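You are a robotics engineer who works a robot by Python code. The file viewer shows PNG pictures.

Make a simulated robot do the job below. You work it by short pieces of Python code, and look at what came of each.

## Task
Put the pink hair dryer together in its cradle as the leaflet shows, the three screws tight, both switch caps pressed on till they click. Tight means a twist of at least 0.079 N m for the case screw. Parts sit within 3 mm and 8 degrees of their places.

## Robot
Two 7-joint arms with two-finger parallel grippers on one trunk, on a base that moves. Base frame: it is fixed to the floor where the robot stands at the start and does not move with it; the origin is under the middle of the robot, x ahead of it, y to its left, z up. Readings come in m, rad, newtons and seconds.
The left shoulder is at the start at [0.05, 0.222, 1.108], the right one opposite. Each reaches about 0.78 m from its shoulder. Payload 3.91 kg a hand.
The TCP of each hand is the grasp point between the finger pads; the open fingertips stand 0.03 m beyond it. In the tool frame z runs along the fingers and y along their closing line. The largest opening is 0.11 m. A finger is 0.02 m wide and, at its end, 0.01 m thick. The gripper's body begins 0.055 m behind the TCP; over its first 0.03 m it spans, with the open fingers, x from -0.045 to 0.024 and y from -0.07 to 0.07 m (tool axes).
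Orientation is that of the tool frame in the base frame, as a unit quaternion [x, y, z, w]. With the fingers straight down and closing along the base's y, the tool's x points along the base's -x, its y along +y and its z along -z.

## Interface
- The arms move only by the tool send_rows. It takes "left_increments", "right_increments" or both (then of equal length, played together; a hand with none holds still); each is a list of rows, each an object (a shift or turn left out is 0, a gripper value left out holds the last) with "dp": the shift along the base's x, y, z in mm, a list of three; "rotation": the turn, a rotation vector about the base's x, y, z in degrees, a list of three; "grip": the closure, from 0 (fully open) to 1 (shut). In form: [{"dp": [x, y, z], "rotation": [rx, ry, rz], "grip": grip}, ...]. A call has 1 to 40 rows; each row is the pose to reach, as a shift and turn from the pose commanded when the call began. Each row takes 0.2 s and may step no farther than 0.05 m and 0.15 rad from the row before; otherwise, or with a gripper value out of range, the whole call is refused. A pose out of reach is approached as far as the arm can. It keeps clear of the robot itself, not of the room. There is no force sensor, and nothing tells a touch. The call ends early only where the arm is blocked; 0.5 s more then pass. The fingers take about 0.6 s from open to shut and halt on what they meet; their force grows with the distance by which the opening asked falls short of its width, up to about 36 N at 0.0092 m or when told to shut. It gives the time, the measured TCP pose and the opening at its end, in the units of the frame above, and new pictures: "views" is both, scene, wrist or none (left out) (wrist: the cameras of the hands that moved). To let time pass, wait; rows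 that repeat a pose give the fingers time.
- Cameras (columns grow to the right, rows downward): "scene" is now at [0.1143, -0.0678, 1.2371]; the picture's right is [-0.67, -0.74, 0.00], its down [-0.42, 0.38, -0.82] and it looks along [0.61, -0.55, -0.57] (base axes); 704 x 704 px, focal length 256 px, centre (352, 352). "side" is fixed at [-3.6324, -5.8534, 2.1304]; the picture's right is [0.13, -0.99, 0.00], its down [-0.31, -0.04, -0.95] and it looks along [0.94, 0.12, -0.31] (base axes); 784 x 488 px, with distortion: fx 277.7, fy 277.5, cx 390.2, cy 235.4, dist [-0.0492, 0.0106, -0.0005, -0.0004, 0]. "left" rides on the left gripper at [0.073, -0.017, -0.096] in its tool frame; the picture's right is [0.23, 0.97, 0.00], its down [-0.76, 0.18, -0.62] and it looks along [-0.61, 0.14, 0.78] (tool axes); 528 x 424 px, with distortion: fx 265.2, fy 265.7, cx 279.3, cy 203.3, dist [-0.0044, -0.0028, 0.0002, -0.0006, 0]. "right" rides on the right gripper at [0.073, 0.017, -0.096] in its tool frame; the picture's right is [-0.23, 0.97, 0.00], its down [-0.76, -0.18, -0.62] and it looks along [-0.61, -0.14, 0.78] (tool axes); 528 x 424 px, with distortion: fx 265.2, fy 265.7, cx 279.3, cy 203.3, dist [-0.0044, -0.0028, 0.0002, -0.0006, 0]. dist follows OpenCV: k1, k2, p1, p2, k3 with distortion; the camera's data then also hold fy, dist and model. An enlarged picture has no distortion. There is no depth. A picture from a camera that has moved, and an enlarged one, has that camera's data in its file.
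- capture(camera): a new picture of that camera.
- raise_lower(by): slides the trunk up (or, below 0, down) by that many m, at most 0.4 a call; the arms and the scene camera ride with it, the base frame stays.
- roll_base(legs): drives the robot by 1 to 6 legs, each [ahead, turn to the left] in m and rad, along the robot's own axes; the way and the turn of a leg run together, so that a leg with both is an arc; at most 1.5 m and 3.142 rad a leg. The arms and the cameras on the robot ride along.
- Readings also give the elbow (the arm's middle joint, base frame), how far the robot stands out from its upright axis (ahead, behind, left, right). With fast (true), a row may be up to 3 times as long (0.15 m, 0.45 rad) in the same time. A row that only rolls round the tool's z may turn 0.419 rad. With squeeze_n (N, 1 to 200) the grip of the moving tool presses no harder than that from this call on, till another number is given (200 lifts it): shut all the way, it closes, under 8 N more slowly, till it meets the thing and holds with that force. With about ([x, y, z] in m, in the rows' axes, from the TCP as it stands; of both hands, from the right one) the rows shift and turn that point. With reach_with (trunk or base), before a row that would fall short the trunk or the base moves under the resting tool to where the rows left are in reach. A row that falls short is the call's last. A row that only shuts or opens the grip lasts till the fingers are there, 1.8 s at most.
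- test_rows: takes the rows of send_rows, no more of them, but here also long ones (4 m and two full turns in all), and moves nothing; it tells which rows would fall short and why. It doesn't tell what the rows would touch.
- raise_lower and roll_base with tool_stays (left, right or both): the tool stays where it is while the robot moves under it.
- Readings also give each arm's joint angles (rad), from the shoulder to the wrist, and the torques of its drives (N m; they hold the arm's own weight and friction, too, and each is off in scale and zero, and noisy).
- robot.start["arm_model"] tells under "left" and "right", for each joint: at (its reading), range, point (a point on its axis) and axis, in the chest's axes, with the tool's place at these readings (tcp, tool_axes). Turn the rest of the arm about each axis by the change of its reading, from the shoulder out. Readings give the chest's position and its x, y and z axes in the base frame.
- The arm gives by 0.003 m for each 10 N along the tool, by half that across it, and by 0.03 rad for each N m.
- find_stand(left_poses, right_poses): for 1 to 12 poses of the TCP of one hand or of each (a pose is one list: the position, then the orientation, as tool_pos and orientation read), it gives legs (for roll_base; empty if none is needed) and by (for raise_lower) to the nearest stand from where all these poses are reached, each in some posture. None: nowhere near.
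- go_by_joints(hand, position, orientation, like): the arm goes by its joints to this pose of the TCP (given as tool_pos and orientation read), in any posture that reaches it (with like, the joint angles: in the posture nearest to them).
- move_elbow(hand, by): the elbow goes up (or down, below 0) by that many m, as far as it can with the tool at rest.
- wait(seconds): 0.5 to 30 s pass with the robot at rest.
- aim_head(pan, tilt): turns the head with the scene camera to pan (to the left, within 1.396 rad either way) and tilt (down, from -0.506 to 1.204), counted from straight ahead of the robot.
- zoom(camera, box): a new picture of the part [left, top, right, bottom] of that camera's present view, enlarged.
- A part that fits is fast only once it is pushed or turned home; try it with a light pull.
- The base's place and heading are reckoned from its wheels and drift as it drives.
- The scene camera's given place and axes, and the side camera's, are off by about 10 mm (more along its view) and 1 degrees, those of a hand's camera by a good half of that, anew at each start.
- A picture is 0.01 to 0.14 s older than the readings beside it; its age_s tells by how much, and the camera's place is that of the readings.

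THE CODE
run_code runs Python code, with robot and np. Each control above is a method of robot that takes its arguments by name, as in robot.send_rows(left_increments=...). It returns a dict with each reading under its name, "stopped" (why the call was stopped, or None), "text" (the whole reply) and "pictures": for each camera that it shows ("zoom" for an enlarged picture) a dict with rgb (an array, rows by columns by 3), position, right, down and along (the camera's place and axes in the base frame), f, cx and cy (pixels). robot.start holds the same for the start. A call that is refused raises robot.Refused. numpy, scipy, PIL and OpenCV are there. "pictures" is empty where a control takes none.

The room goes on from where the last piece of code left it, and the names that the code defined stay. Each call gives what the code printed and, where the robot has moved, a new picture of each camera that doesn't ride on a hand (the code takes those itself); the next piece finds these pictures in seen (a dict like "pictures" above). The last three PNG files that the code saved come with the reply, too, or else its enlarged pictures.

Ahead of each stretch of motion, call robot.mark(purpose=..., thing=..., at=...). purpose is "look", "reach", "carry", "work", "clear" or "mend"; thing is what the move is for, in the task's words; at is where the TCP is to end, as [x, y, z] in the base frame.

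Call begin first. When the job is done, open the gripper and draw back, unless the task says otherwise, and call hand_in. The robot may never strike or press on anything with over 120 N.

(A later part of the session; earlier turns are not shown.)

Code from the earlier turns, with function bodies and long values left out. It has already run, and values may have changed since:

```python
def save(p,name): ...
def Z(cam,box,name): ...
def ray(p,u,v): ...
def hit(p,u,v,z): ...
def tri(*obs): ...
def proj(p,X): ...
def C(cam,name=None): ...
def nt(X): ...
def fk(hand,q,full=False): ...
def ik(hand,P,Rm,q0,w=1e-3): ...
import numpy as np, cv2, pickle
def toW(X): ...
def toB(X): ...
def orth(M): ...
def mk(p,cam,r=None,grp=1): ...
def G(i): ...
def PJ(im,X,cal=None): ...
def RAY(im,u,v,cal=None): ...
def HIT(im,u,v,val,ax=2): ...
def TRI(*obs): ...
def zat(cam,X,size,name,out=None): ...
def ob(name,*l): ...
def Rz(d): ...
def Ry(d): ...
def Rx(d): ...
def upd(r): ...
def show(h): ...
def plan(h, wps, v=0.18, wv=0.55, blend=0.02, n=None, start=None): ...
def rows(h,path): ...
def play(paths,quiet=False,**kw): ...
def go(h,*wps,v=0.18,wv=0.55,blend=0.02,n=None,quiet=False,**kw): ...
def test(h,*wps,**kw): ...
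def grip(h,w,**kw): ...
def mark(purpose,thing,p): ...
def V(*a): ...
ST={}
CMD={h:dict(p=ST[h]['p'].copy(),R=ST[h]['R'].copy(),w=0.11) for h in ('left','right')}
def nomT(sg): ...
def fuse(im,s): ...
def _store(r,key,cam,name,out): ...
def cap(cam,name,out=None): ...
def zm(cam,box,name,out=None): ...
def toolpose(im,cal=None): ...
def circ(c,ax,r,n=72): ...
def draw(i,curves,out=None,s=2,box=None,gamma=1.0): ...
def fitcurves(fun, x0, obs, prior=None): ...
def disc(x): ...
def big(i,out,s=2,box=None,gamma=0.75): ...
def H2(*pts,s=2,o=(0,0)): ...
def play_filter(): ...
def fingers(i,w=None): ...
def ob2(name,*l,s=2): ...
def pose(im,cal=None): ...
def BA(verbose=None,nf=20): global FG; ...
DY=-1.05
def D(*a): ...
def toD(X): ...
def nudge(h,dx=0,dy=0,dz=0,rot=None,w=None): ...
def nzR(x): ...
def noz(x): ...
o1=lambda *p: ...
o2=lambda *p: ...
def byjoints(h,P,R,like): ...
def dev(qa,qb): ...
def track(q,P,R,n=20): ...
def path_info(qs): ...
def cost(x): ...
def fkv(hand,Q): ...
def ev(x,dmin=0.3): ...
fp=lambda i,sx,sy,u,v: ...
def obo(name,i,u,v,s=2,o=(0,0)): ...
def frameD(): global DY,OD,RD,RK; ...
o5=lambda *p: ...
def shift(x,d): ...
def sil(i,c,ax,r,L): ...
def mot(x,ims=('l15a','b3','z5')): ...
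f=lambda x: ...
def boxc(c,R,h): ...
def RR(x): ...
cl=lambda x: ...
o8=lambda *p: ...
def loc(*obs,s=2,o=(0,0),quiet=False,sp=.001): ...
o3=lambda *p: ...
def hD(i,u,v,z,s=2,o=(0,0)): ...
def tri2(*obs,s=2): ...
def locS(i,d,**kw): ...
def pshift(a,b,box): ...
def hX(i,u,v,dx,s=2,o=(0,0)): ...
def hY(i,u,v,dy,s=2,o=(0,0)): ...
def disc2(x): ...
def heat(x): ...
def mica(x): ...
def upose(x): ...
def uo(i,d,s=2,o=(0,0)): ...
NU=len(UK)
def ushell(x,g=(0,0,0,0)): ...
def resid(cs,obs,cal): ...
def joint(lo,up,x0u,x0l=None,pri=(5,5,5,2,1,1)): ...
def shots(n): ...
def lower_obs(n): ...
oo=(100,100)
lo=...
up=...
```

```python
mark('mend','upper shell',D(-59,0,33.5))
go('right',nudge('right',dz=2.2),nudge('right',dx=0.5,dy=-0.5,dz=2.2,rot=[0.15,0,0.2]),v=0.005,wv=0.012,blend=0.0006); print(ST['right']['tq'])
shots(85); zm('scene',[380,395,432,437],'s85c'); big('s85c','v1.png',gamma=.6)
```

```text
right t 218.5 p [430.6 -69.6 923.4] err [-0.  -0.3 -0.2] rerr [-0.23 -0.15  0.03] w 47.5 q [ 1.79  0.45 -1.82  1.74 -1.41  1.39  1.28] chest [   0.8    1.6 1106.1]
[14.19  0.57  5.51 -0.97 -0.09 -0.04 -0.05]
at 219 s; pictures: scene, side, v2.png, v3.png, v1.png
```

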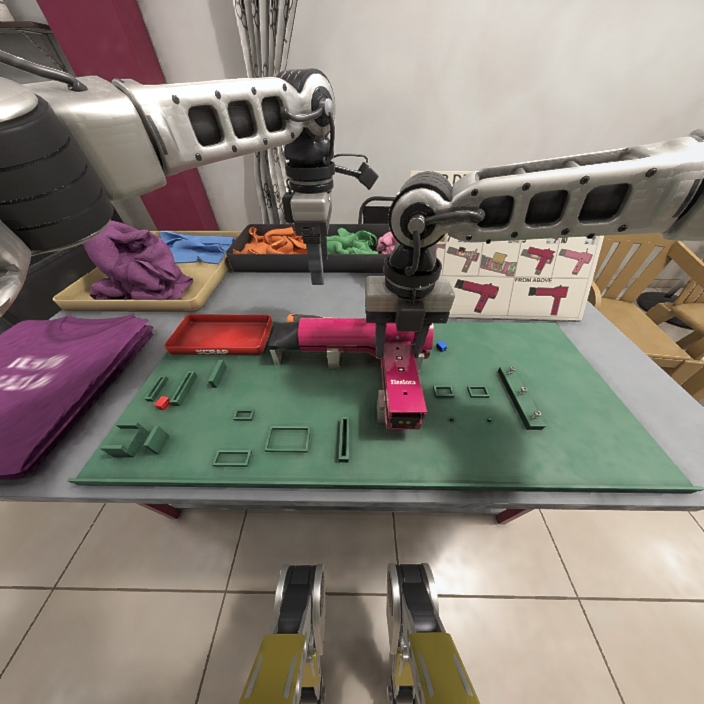

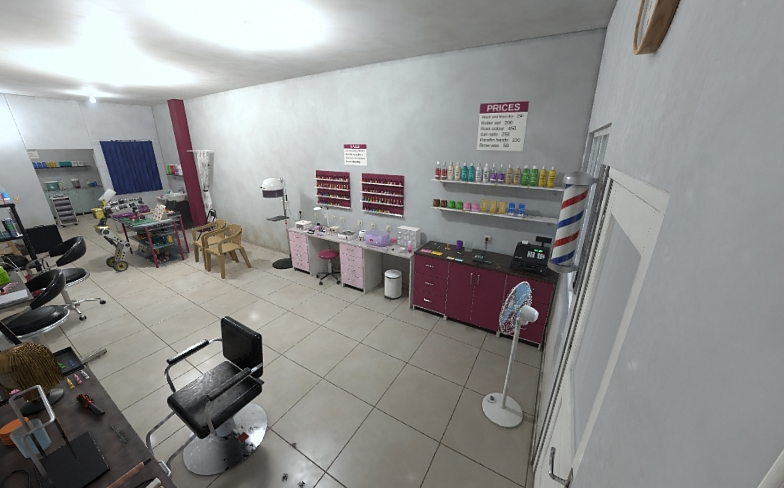

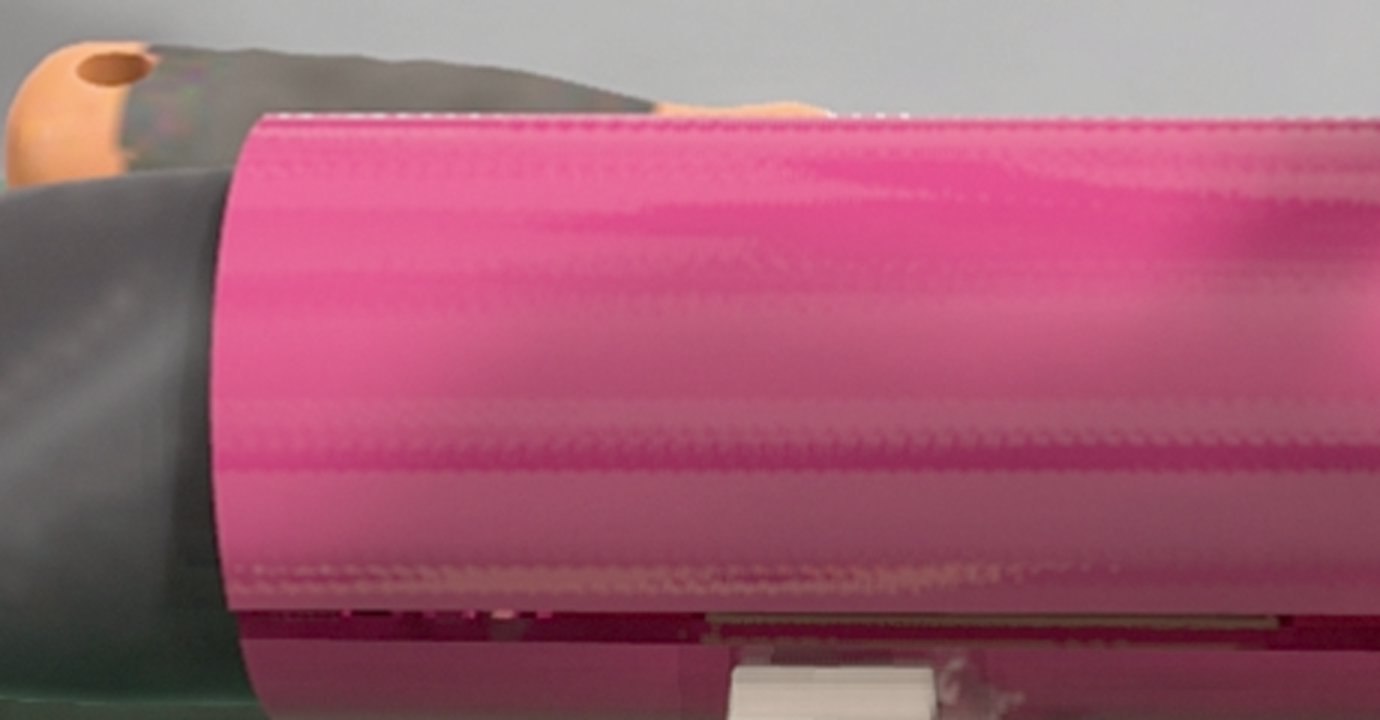

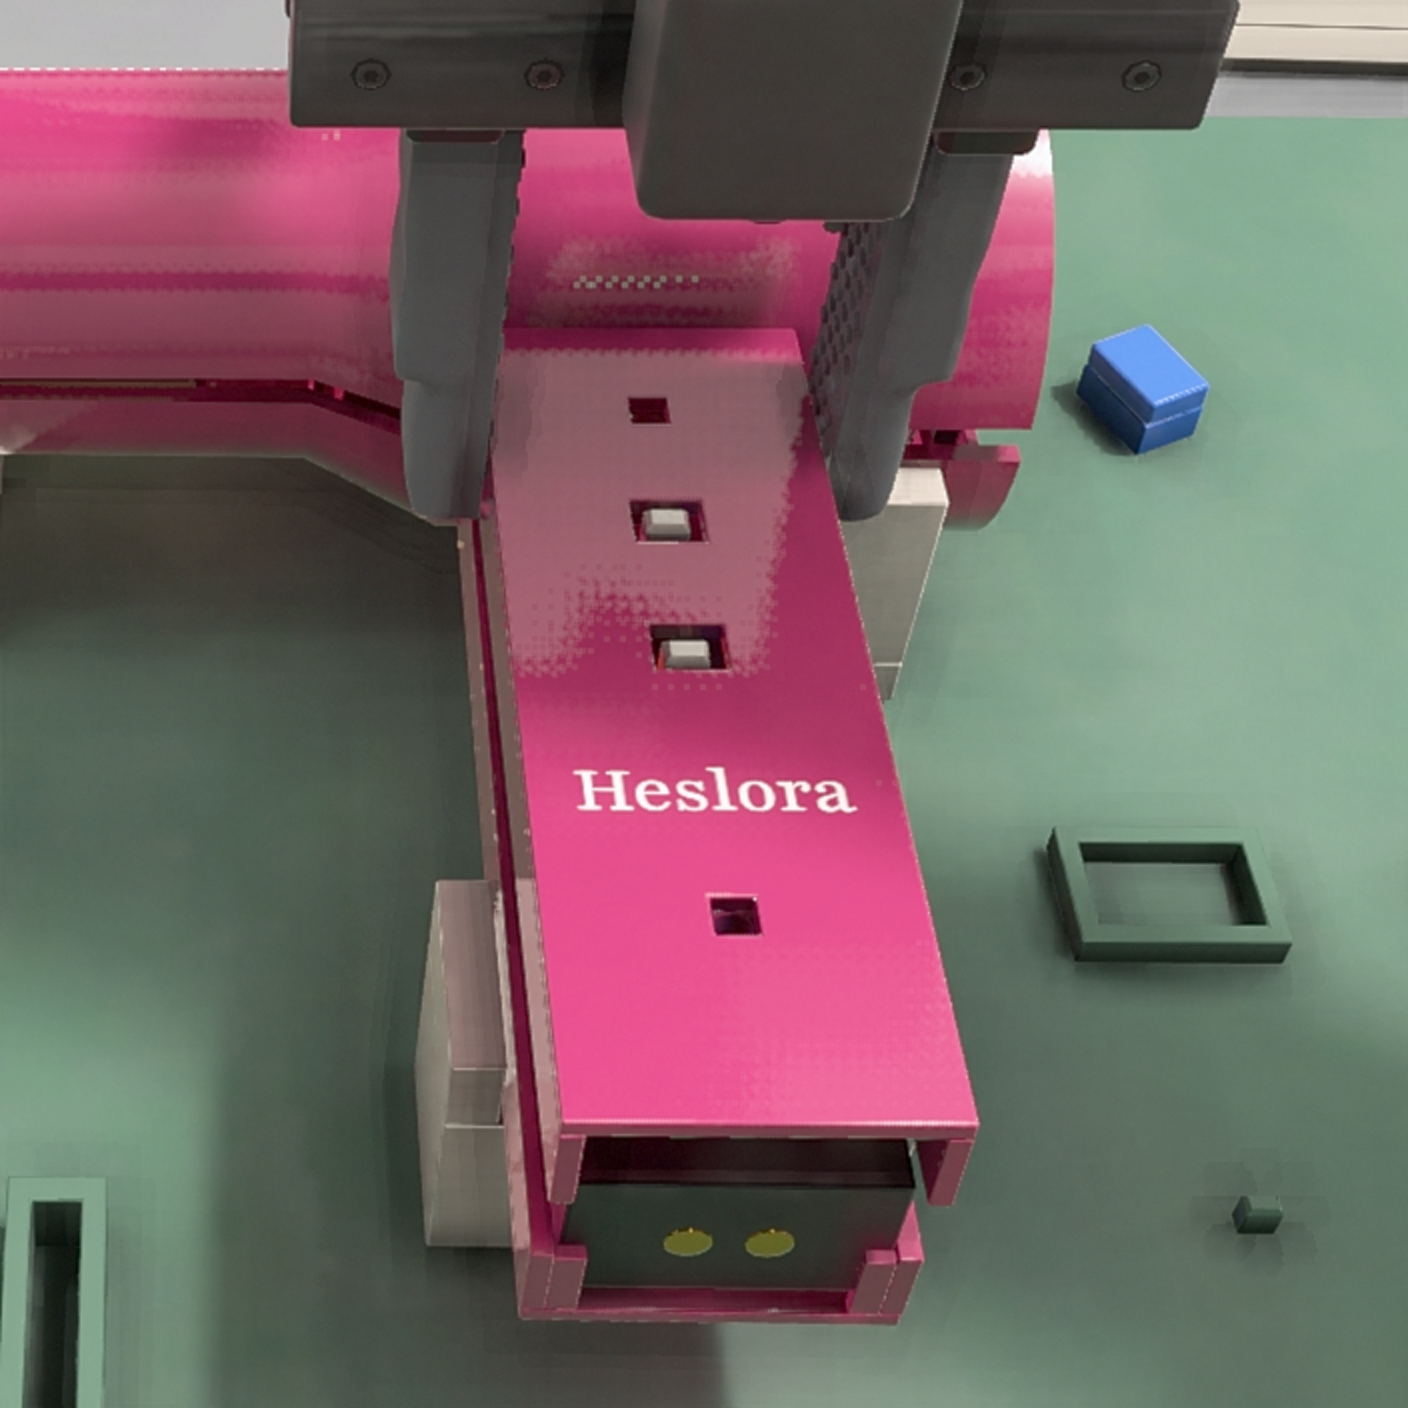

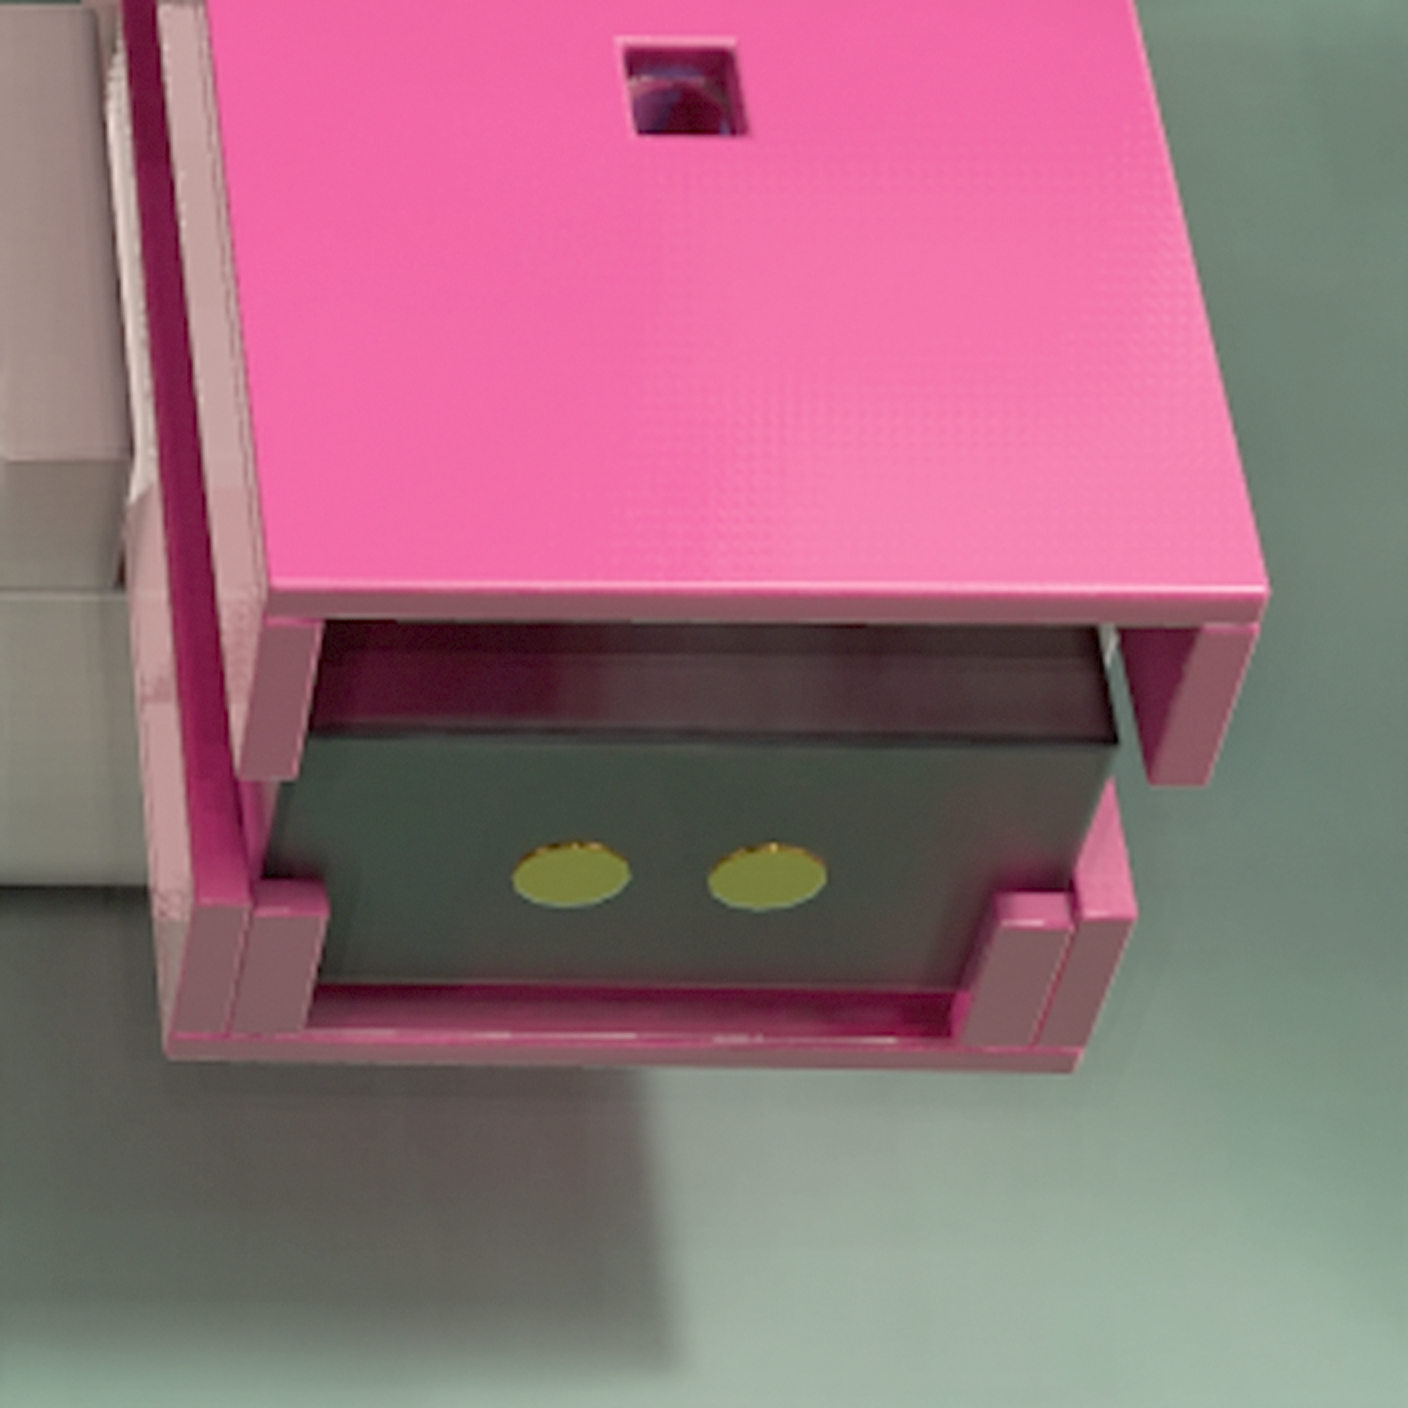

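```python
go('right',nudge('right',dz=-1.2),nudge('right',dy=0.55,dz=-1.5,rot=[0,0,-0.12]),v=0.002,wv=0.004,blend=0.0002); print(ST['right']['tq'])
shots(86); zm('scene',[380,395,432,437],'s86c'); big('s86c','v1.png',gamma=.6)
```

```text
right t 220.2 p [431.3 -69.3 921.6] err [ 0.7 -0.6 -0.5] rerr [-0.23 -0.15  0.26] w 47.5 q [ 1.78  0.45 -1.82  1.74 -1.42  1.39  1.28] chest [   0.8    1.6 1106.1]
[13.41  0.33  5.87 -1.13  0.04 -0.14 -0.06]
at 220 s; pictures: scene, side, v2.png, v3.png, v1.png
```

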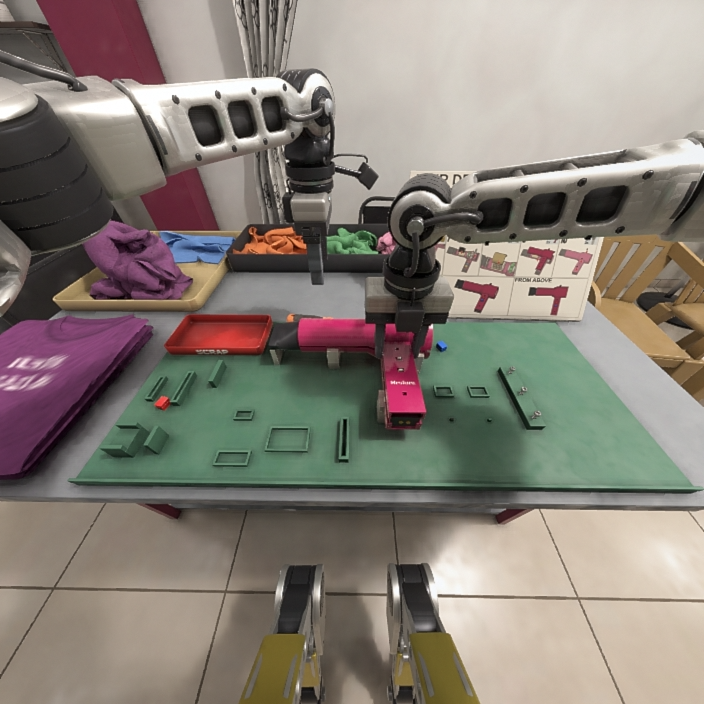

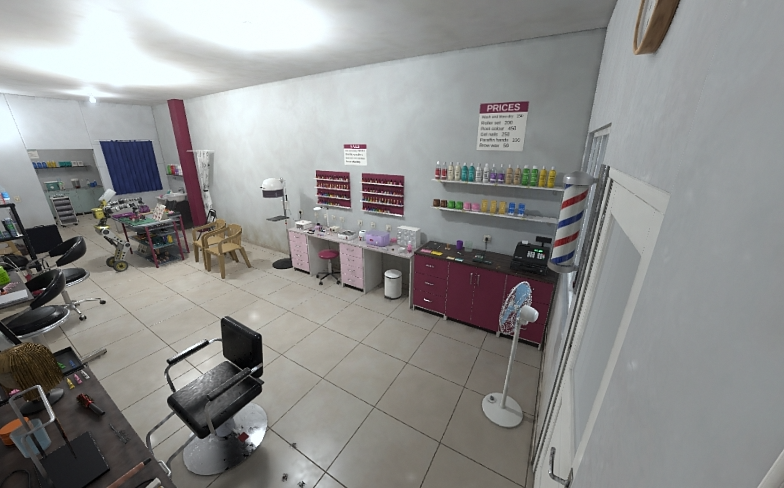

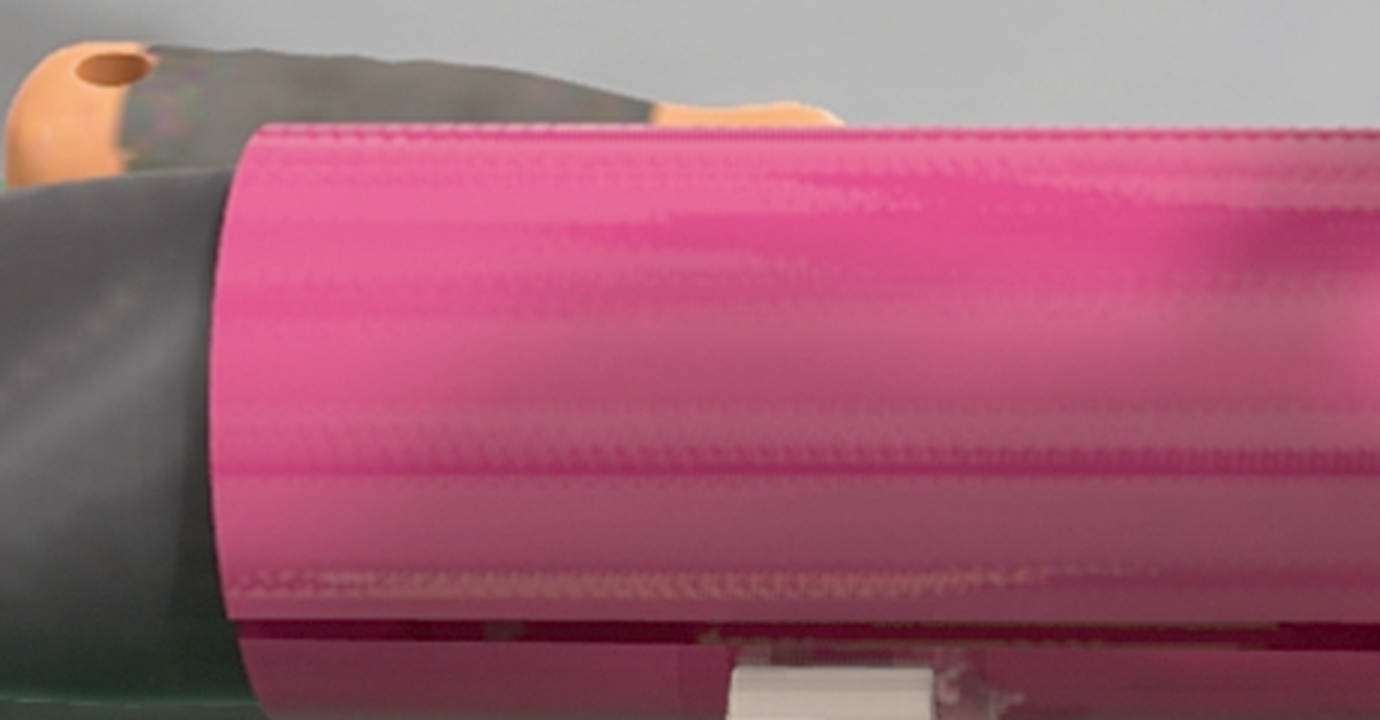

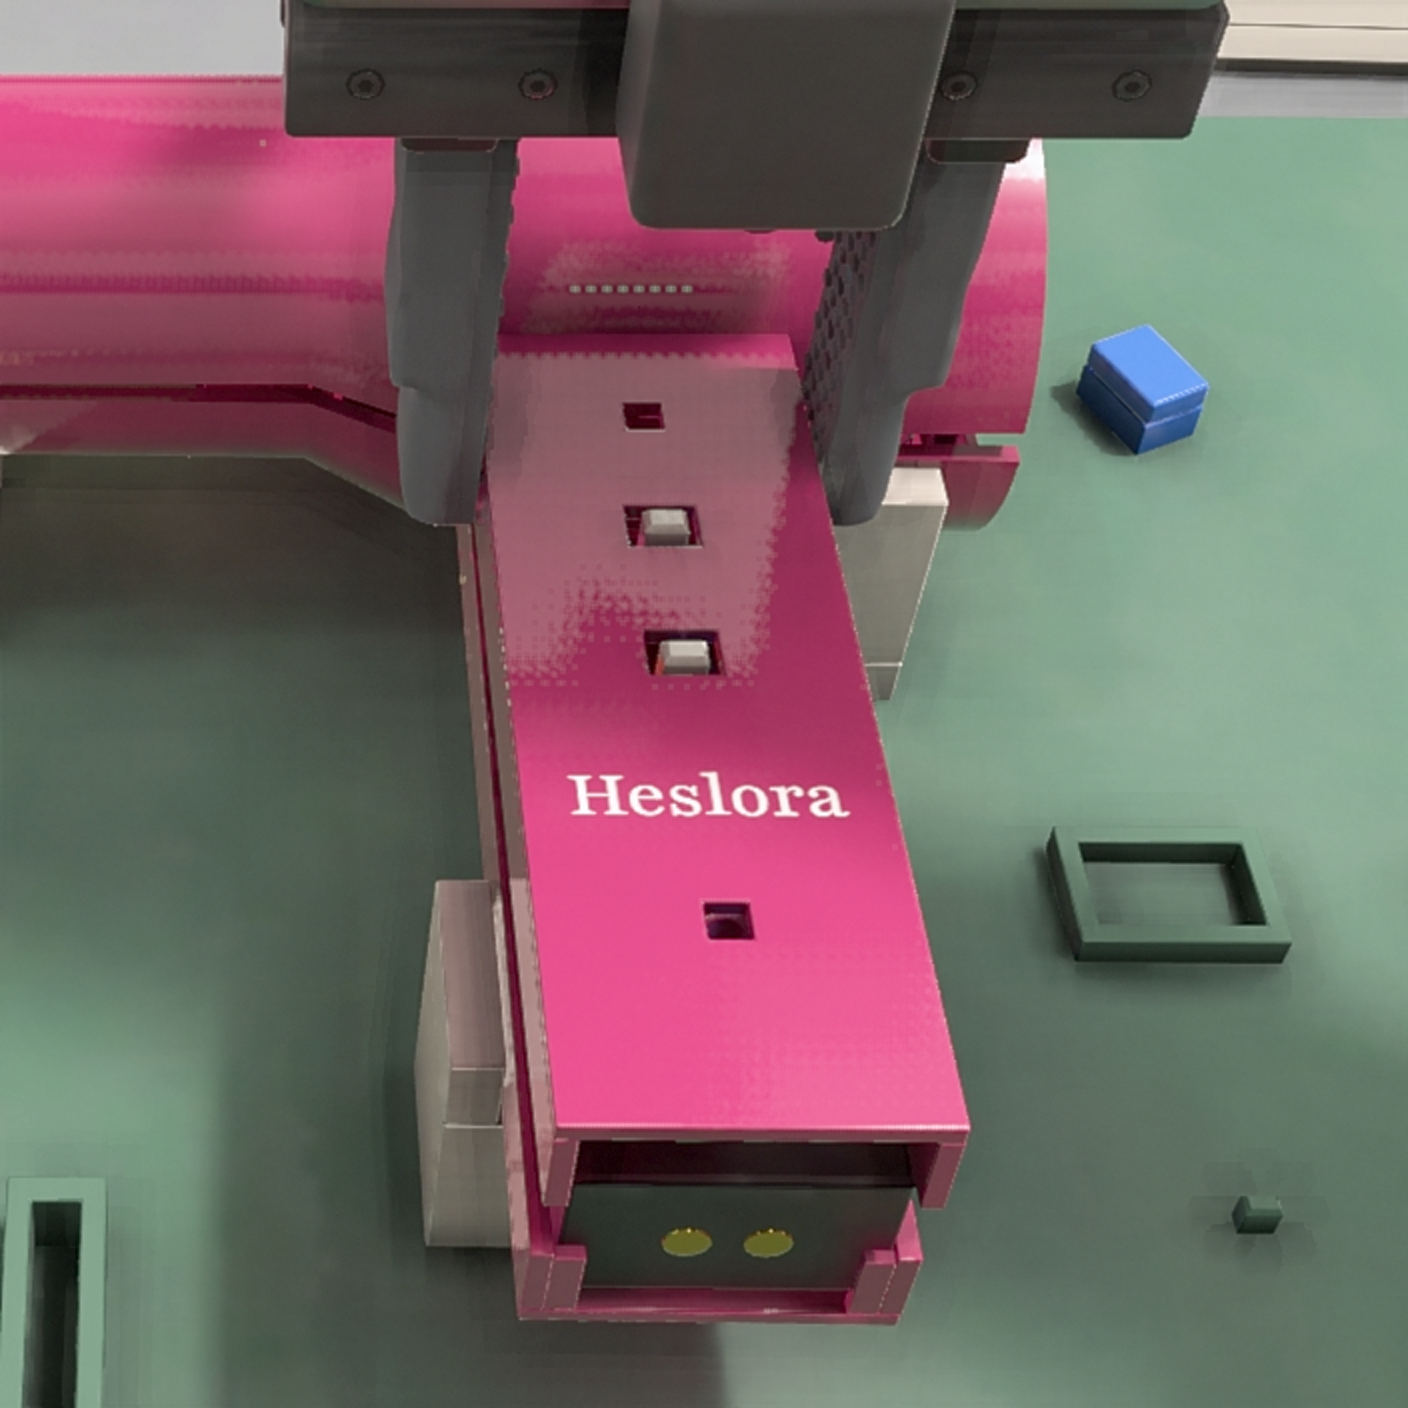

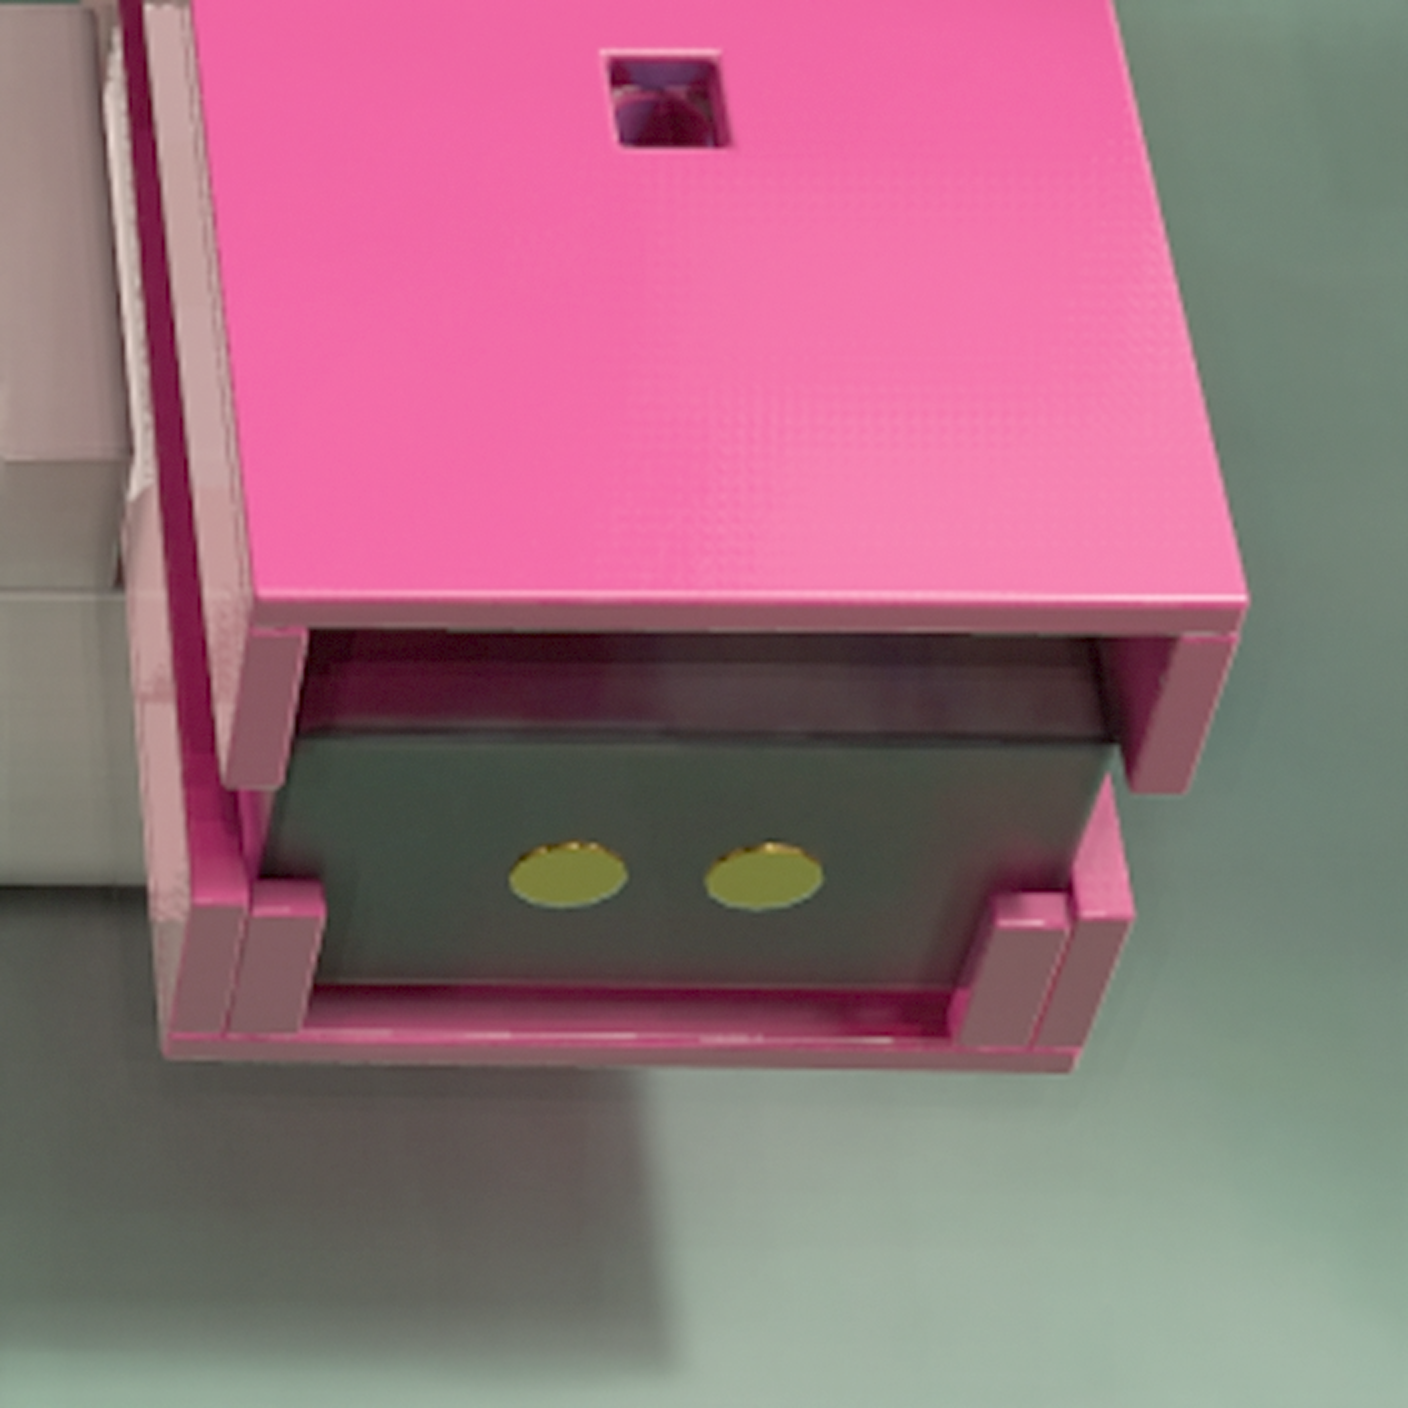

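```python
mark('carry','upper shell',D(-59,0,33.5))
go('right',nudge('right',dx=-1.9,dy=-0.1,dz=-3.6,rot=[0.1,-3.0,0]),v=0.006,wv=0.06); print(ST['right']['tq'])
shots(87)
```

```text
right t 221.9 p [428.6 -69.6 919.8] err [-0.1 -0.8  1.3] rerr [-0.14 -0.03  0.15] w 47.5 q [ 1.79  0.46 -1.83  1.79 -1.47  1.36  1.33] chest [   0.7    1.7 1106.1]
[13.02 -0.38  5.79 -1.48  0.07 -0.02 -0.07]
at 222 s; pictures: scene, side, v1.png, v2.png, v3.png
```

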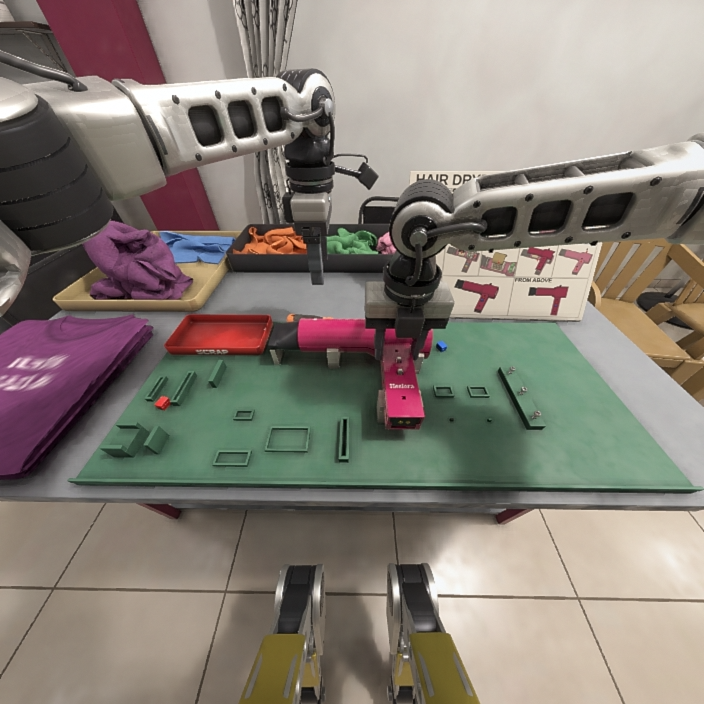

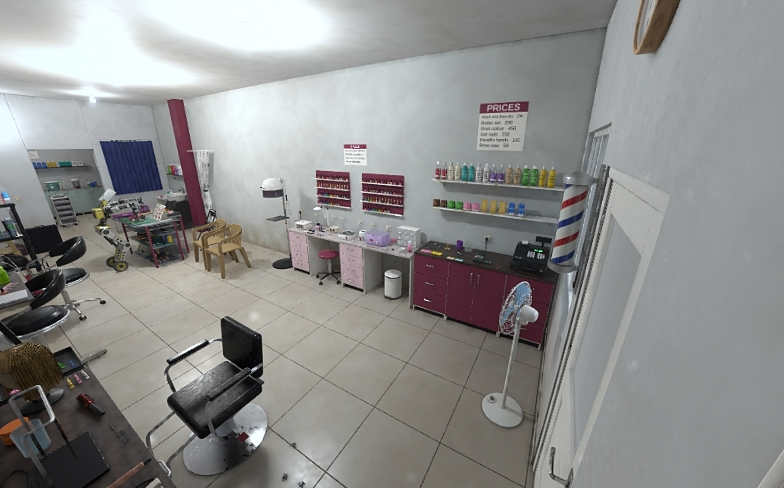

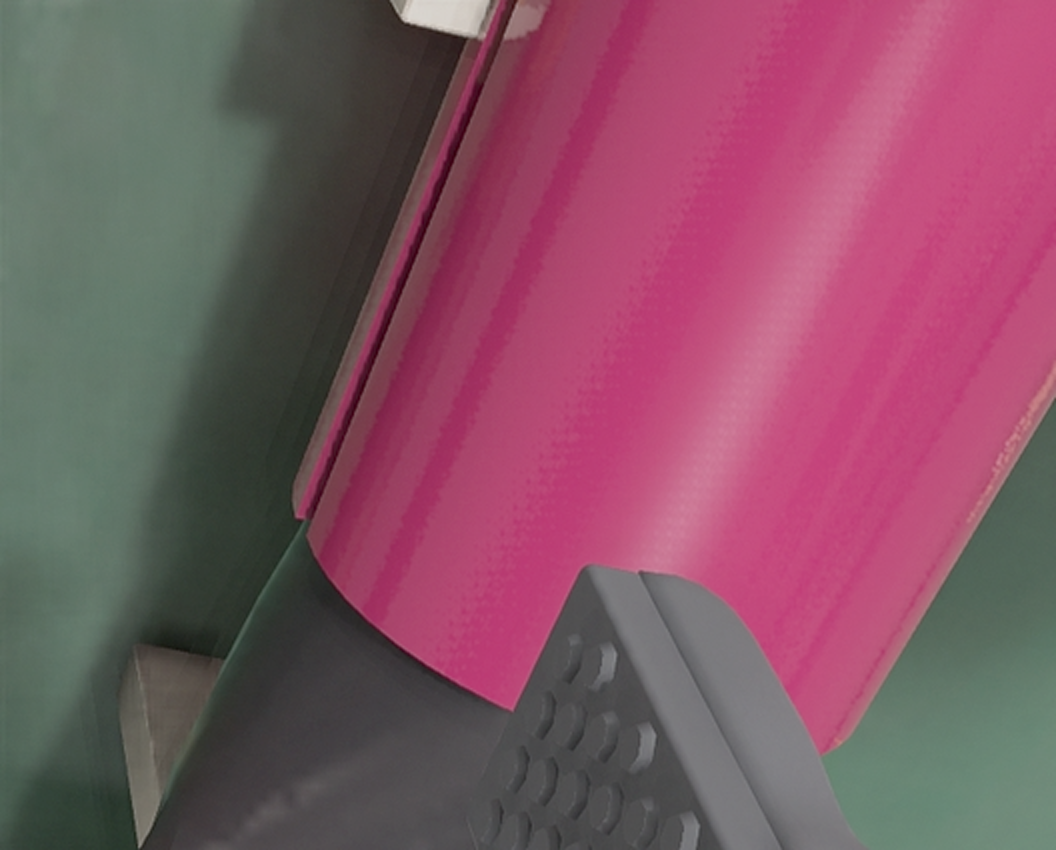

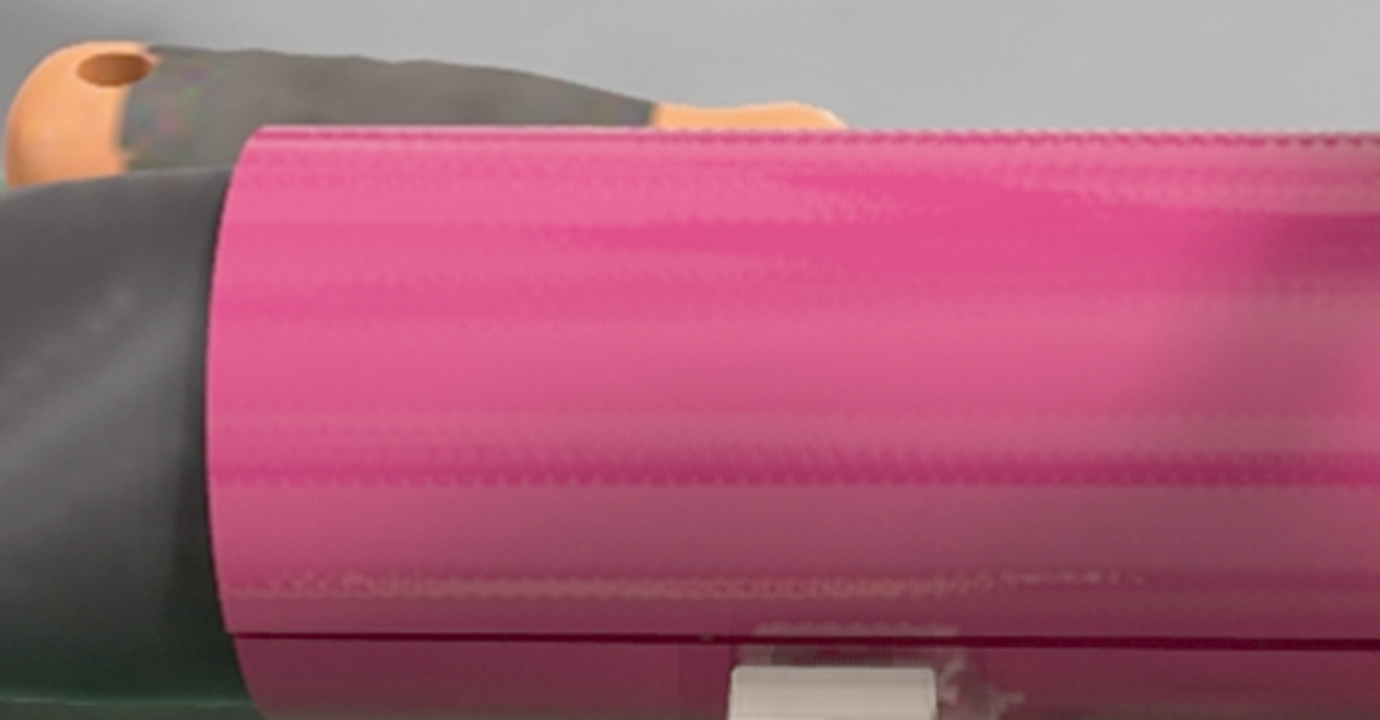

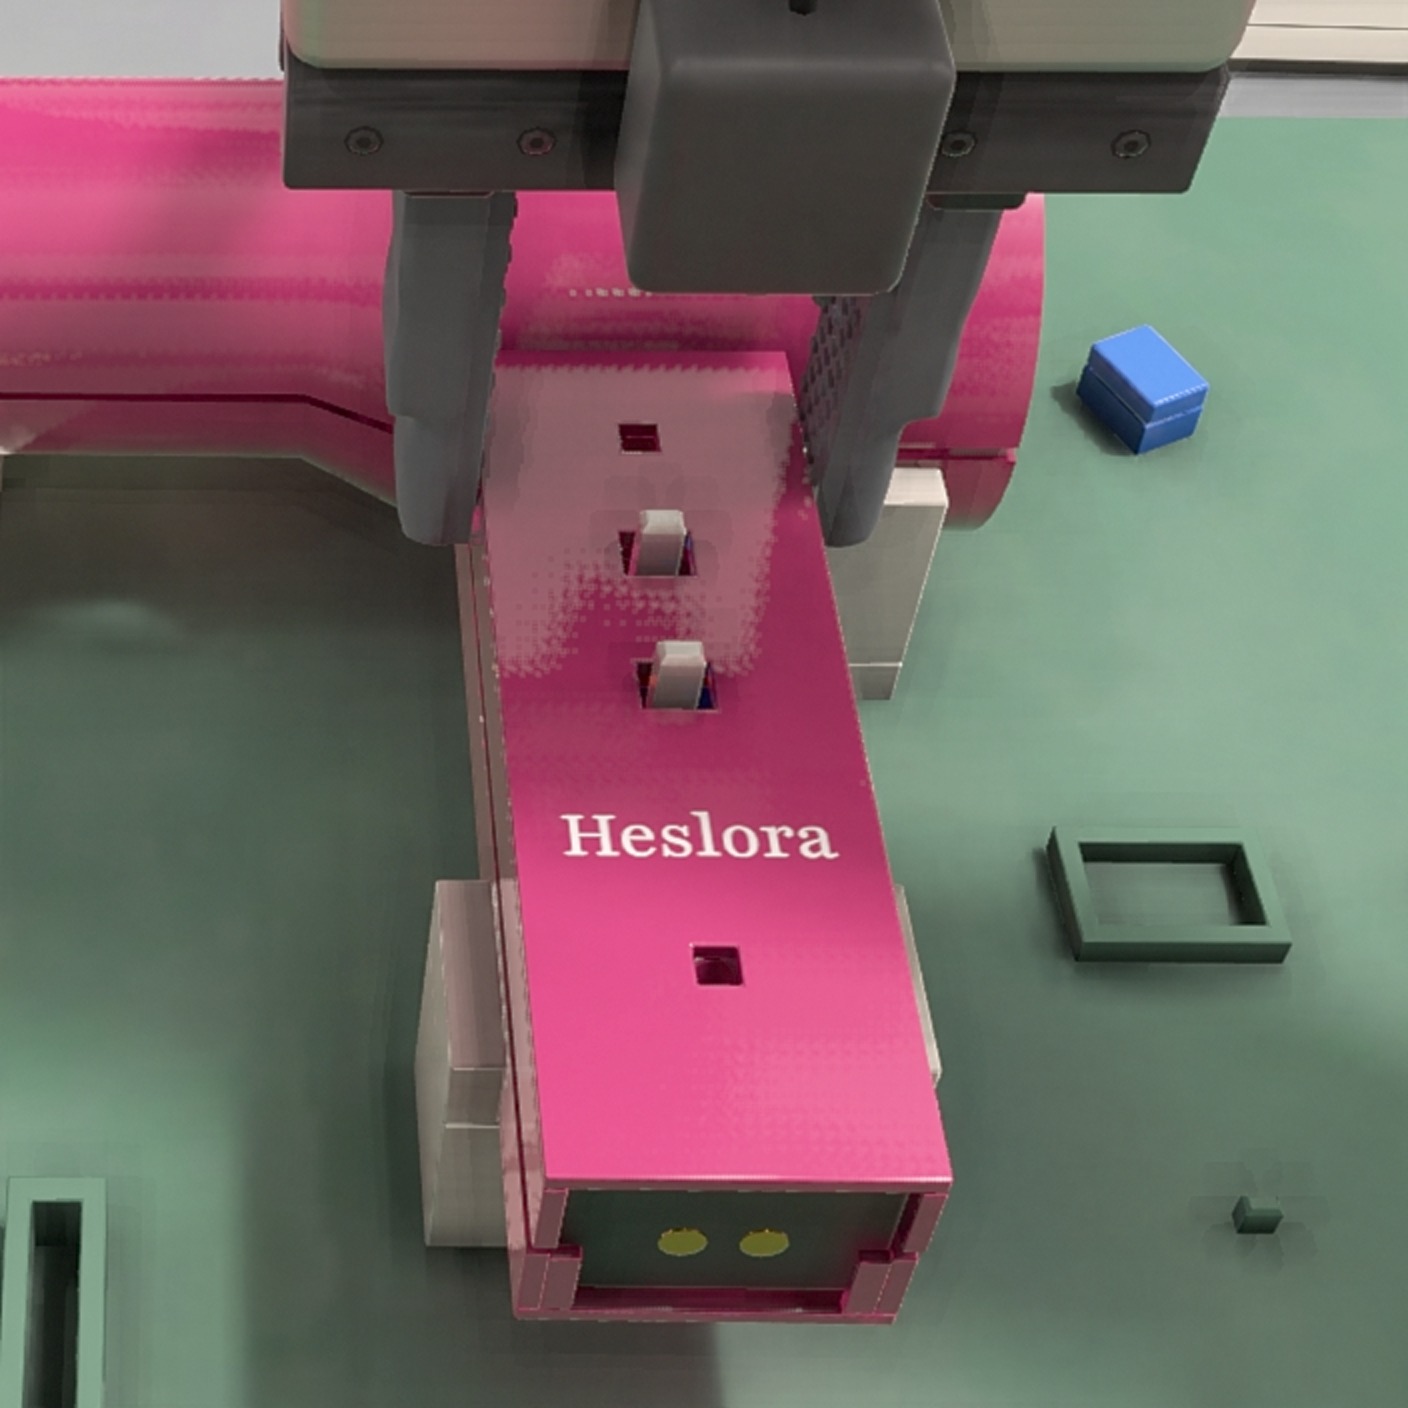

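```python
oo=(100,100)
lo=uo('s87a',dict(fn=(234,638)),3,(100,100))+uo('s87b',dict(rn=(1016,461),elb=(526,1258),erb=(919,1263),eli=(549,1258),eri=(895,1263),kn=(302,402)))+uo('l87a',dict(ff=(299,518)))
up=uo('s87a',dict(fn=(226,632)),3,oo)+[('s87a',NU,o3((246,140),(214,250),(206,390),(211,520)))]+uo('s87b',dict(h1=(639,438),h2=(657,553),h3=(676,685),h4=(718,965),el=(545,1176),er=(952,1181),elb=(533,1246),erb=(926,1251),rr=(784,353),rn=(1020,449),kn=(306,395)))+[('s87b',NU+1,H2((1044,230),(1038,330)))]+uo('l87a',dict(ff=(306,537)))+[('l87a',NU,H2((372,623),(500,704))),('l87a',NU+3,H2((398,305),(502,42)))]
x,rel,rv=joint(lo,up,np.r_[D(0,0,3)*1e3,DY,0,0],pri=(5,5,5,2,1,3))
```

```text
res [-0.8  0.5  0.1 -0.2 -0.2 -0.6 -0.1  0.5  0.3 -0.3 -0.   0.2  1.7  0.6 -0.4  0.3 -0.5 -2.2 -1.7 -1.   0.2  0.6 -0.2  1.7 -0.8  1.7 -0.4  1.1 -0.9 -1.1 -0.1
  1.1  1.1  0.3 -0.4 -0.5  1.3 -1.2  0.3  0.8 -1.  -2.9 -1.7 -2.7  0.3 -1.2  0.7 -1.1  0.2  0.5  0.  -0. ]
lower [487.09 -70.22 881.42  -1.65] geom [ 0.1  -0.28  0.13 -0.2 ] cams ['left_127', 'scene_127'] [ 0.22 -0.39 -0.17 -0.03  0.42 -0.25]
rel [0.12 0.39 2.82] rot [-0.16  0.06  0.3 ]
front [-0.78  0.39  2.35]
rear [0.45 0.39 3.  ]
end [ 0.13 -0.55  3.  ]
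grip [0.12 0.09 2.88]
at 222 s; pictures: none, as the robot has not moved
```

```python
mark('work','upper shell',CMD['right']['p']+V(0,0,-3))
go('right',nudge('right',dy=-0.05,dz=-0.8,rot=[0.05,0,-0.3]),nudge('right',dy=-0.05,dz=-6.5,rot=[0.05,0,-0.3]),v=0.007,wv=0.015,blend=0.0005); print(ST['right']['tq'])
shots(88)
```

```text
right t 223.9 p [429.8 -69.1 916.7] err [ 1.1 -0.2  4.7] rerr [0.02 0.13 0.09] w 47.5 q [ 1.78  0.46 -1.83  1.79 -1.48  1.35  1.33] chest [  -0.6    0.2 1106.4]
[ 9.19 -0.87  2.81 -0.35 -0.03 -0.44  0.06]
at 224 s; pictures: scene, side, v1.png, v2.png, v3.png
```

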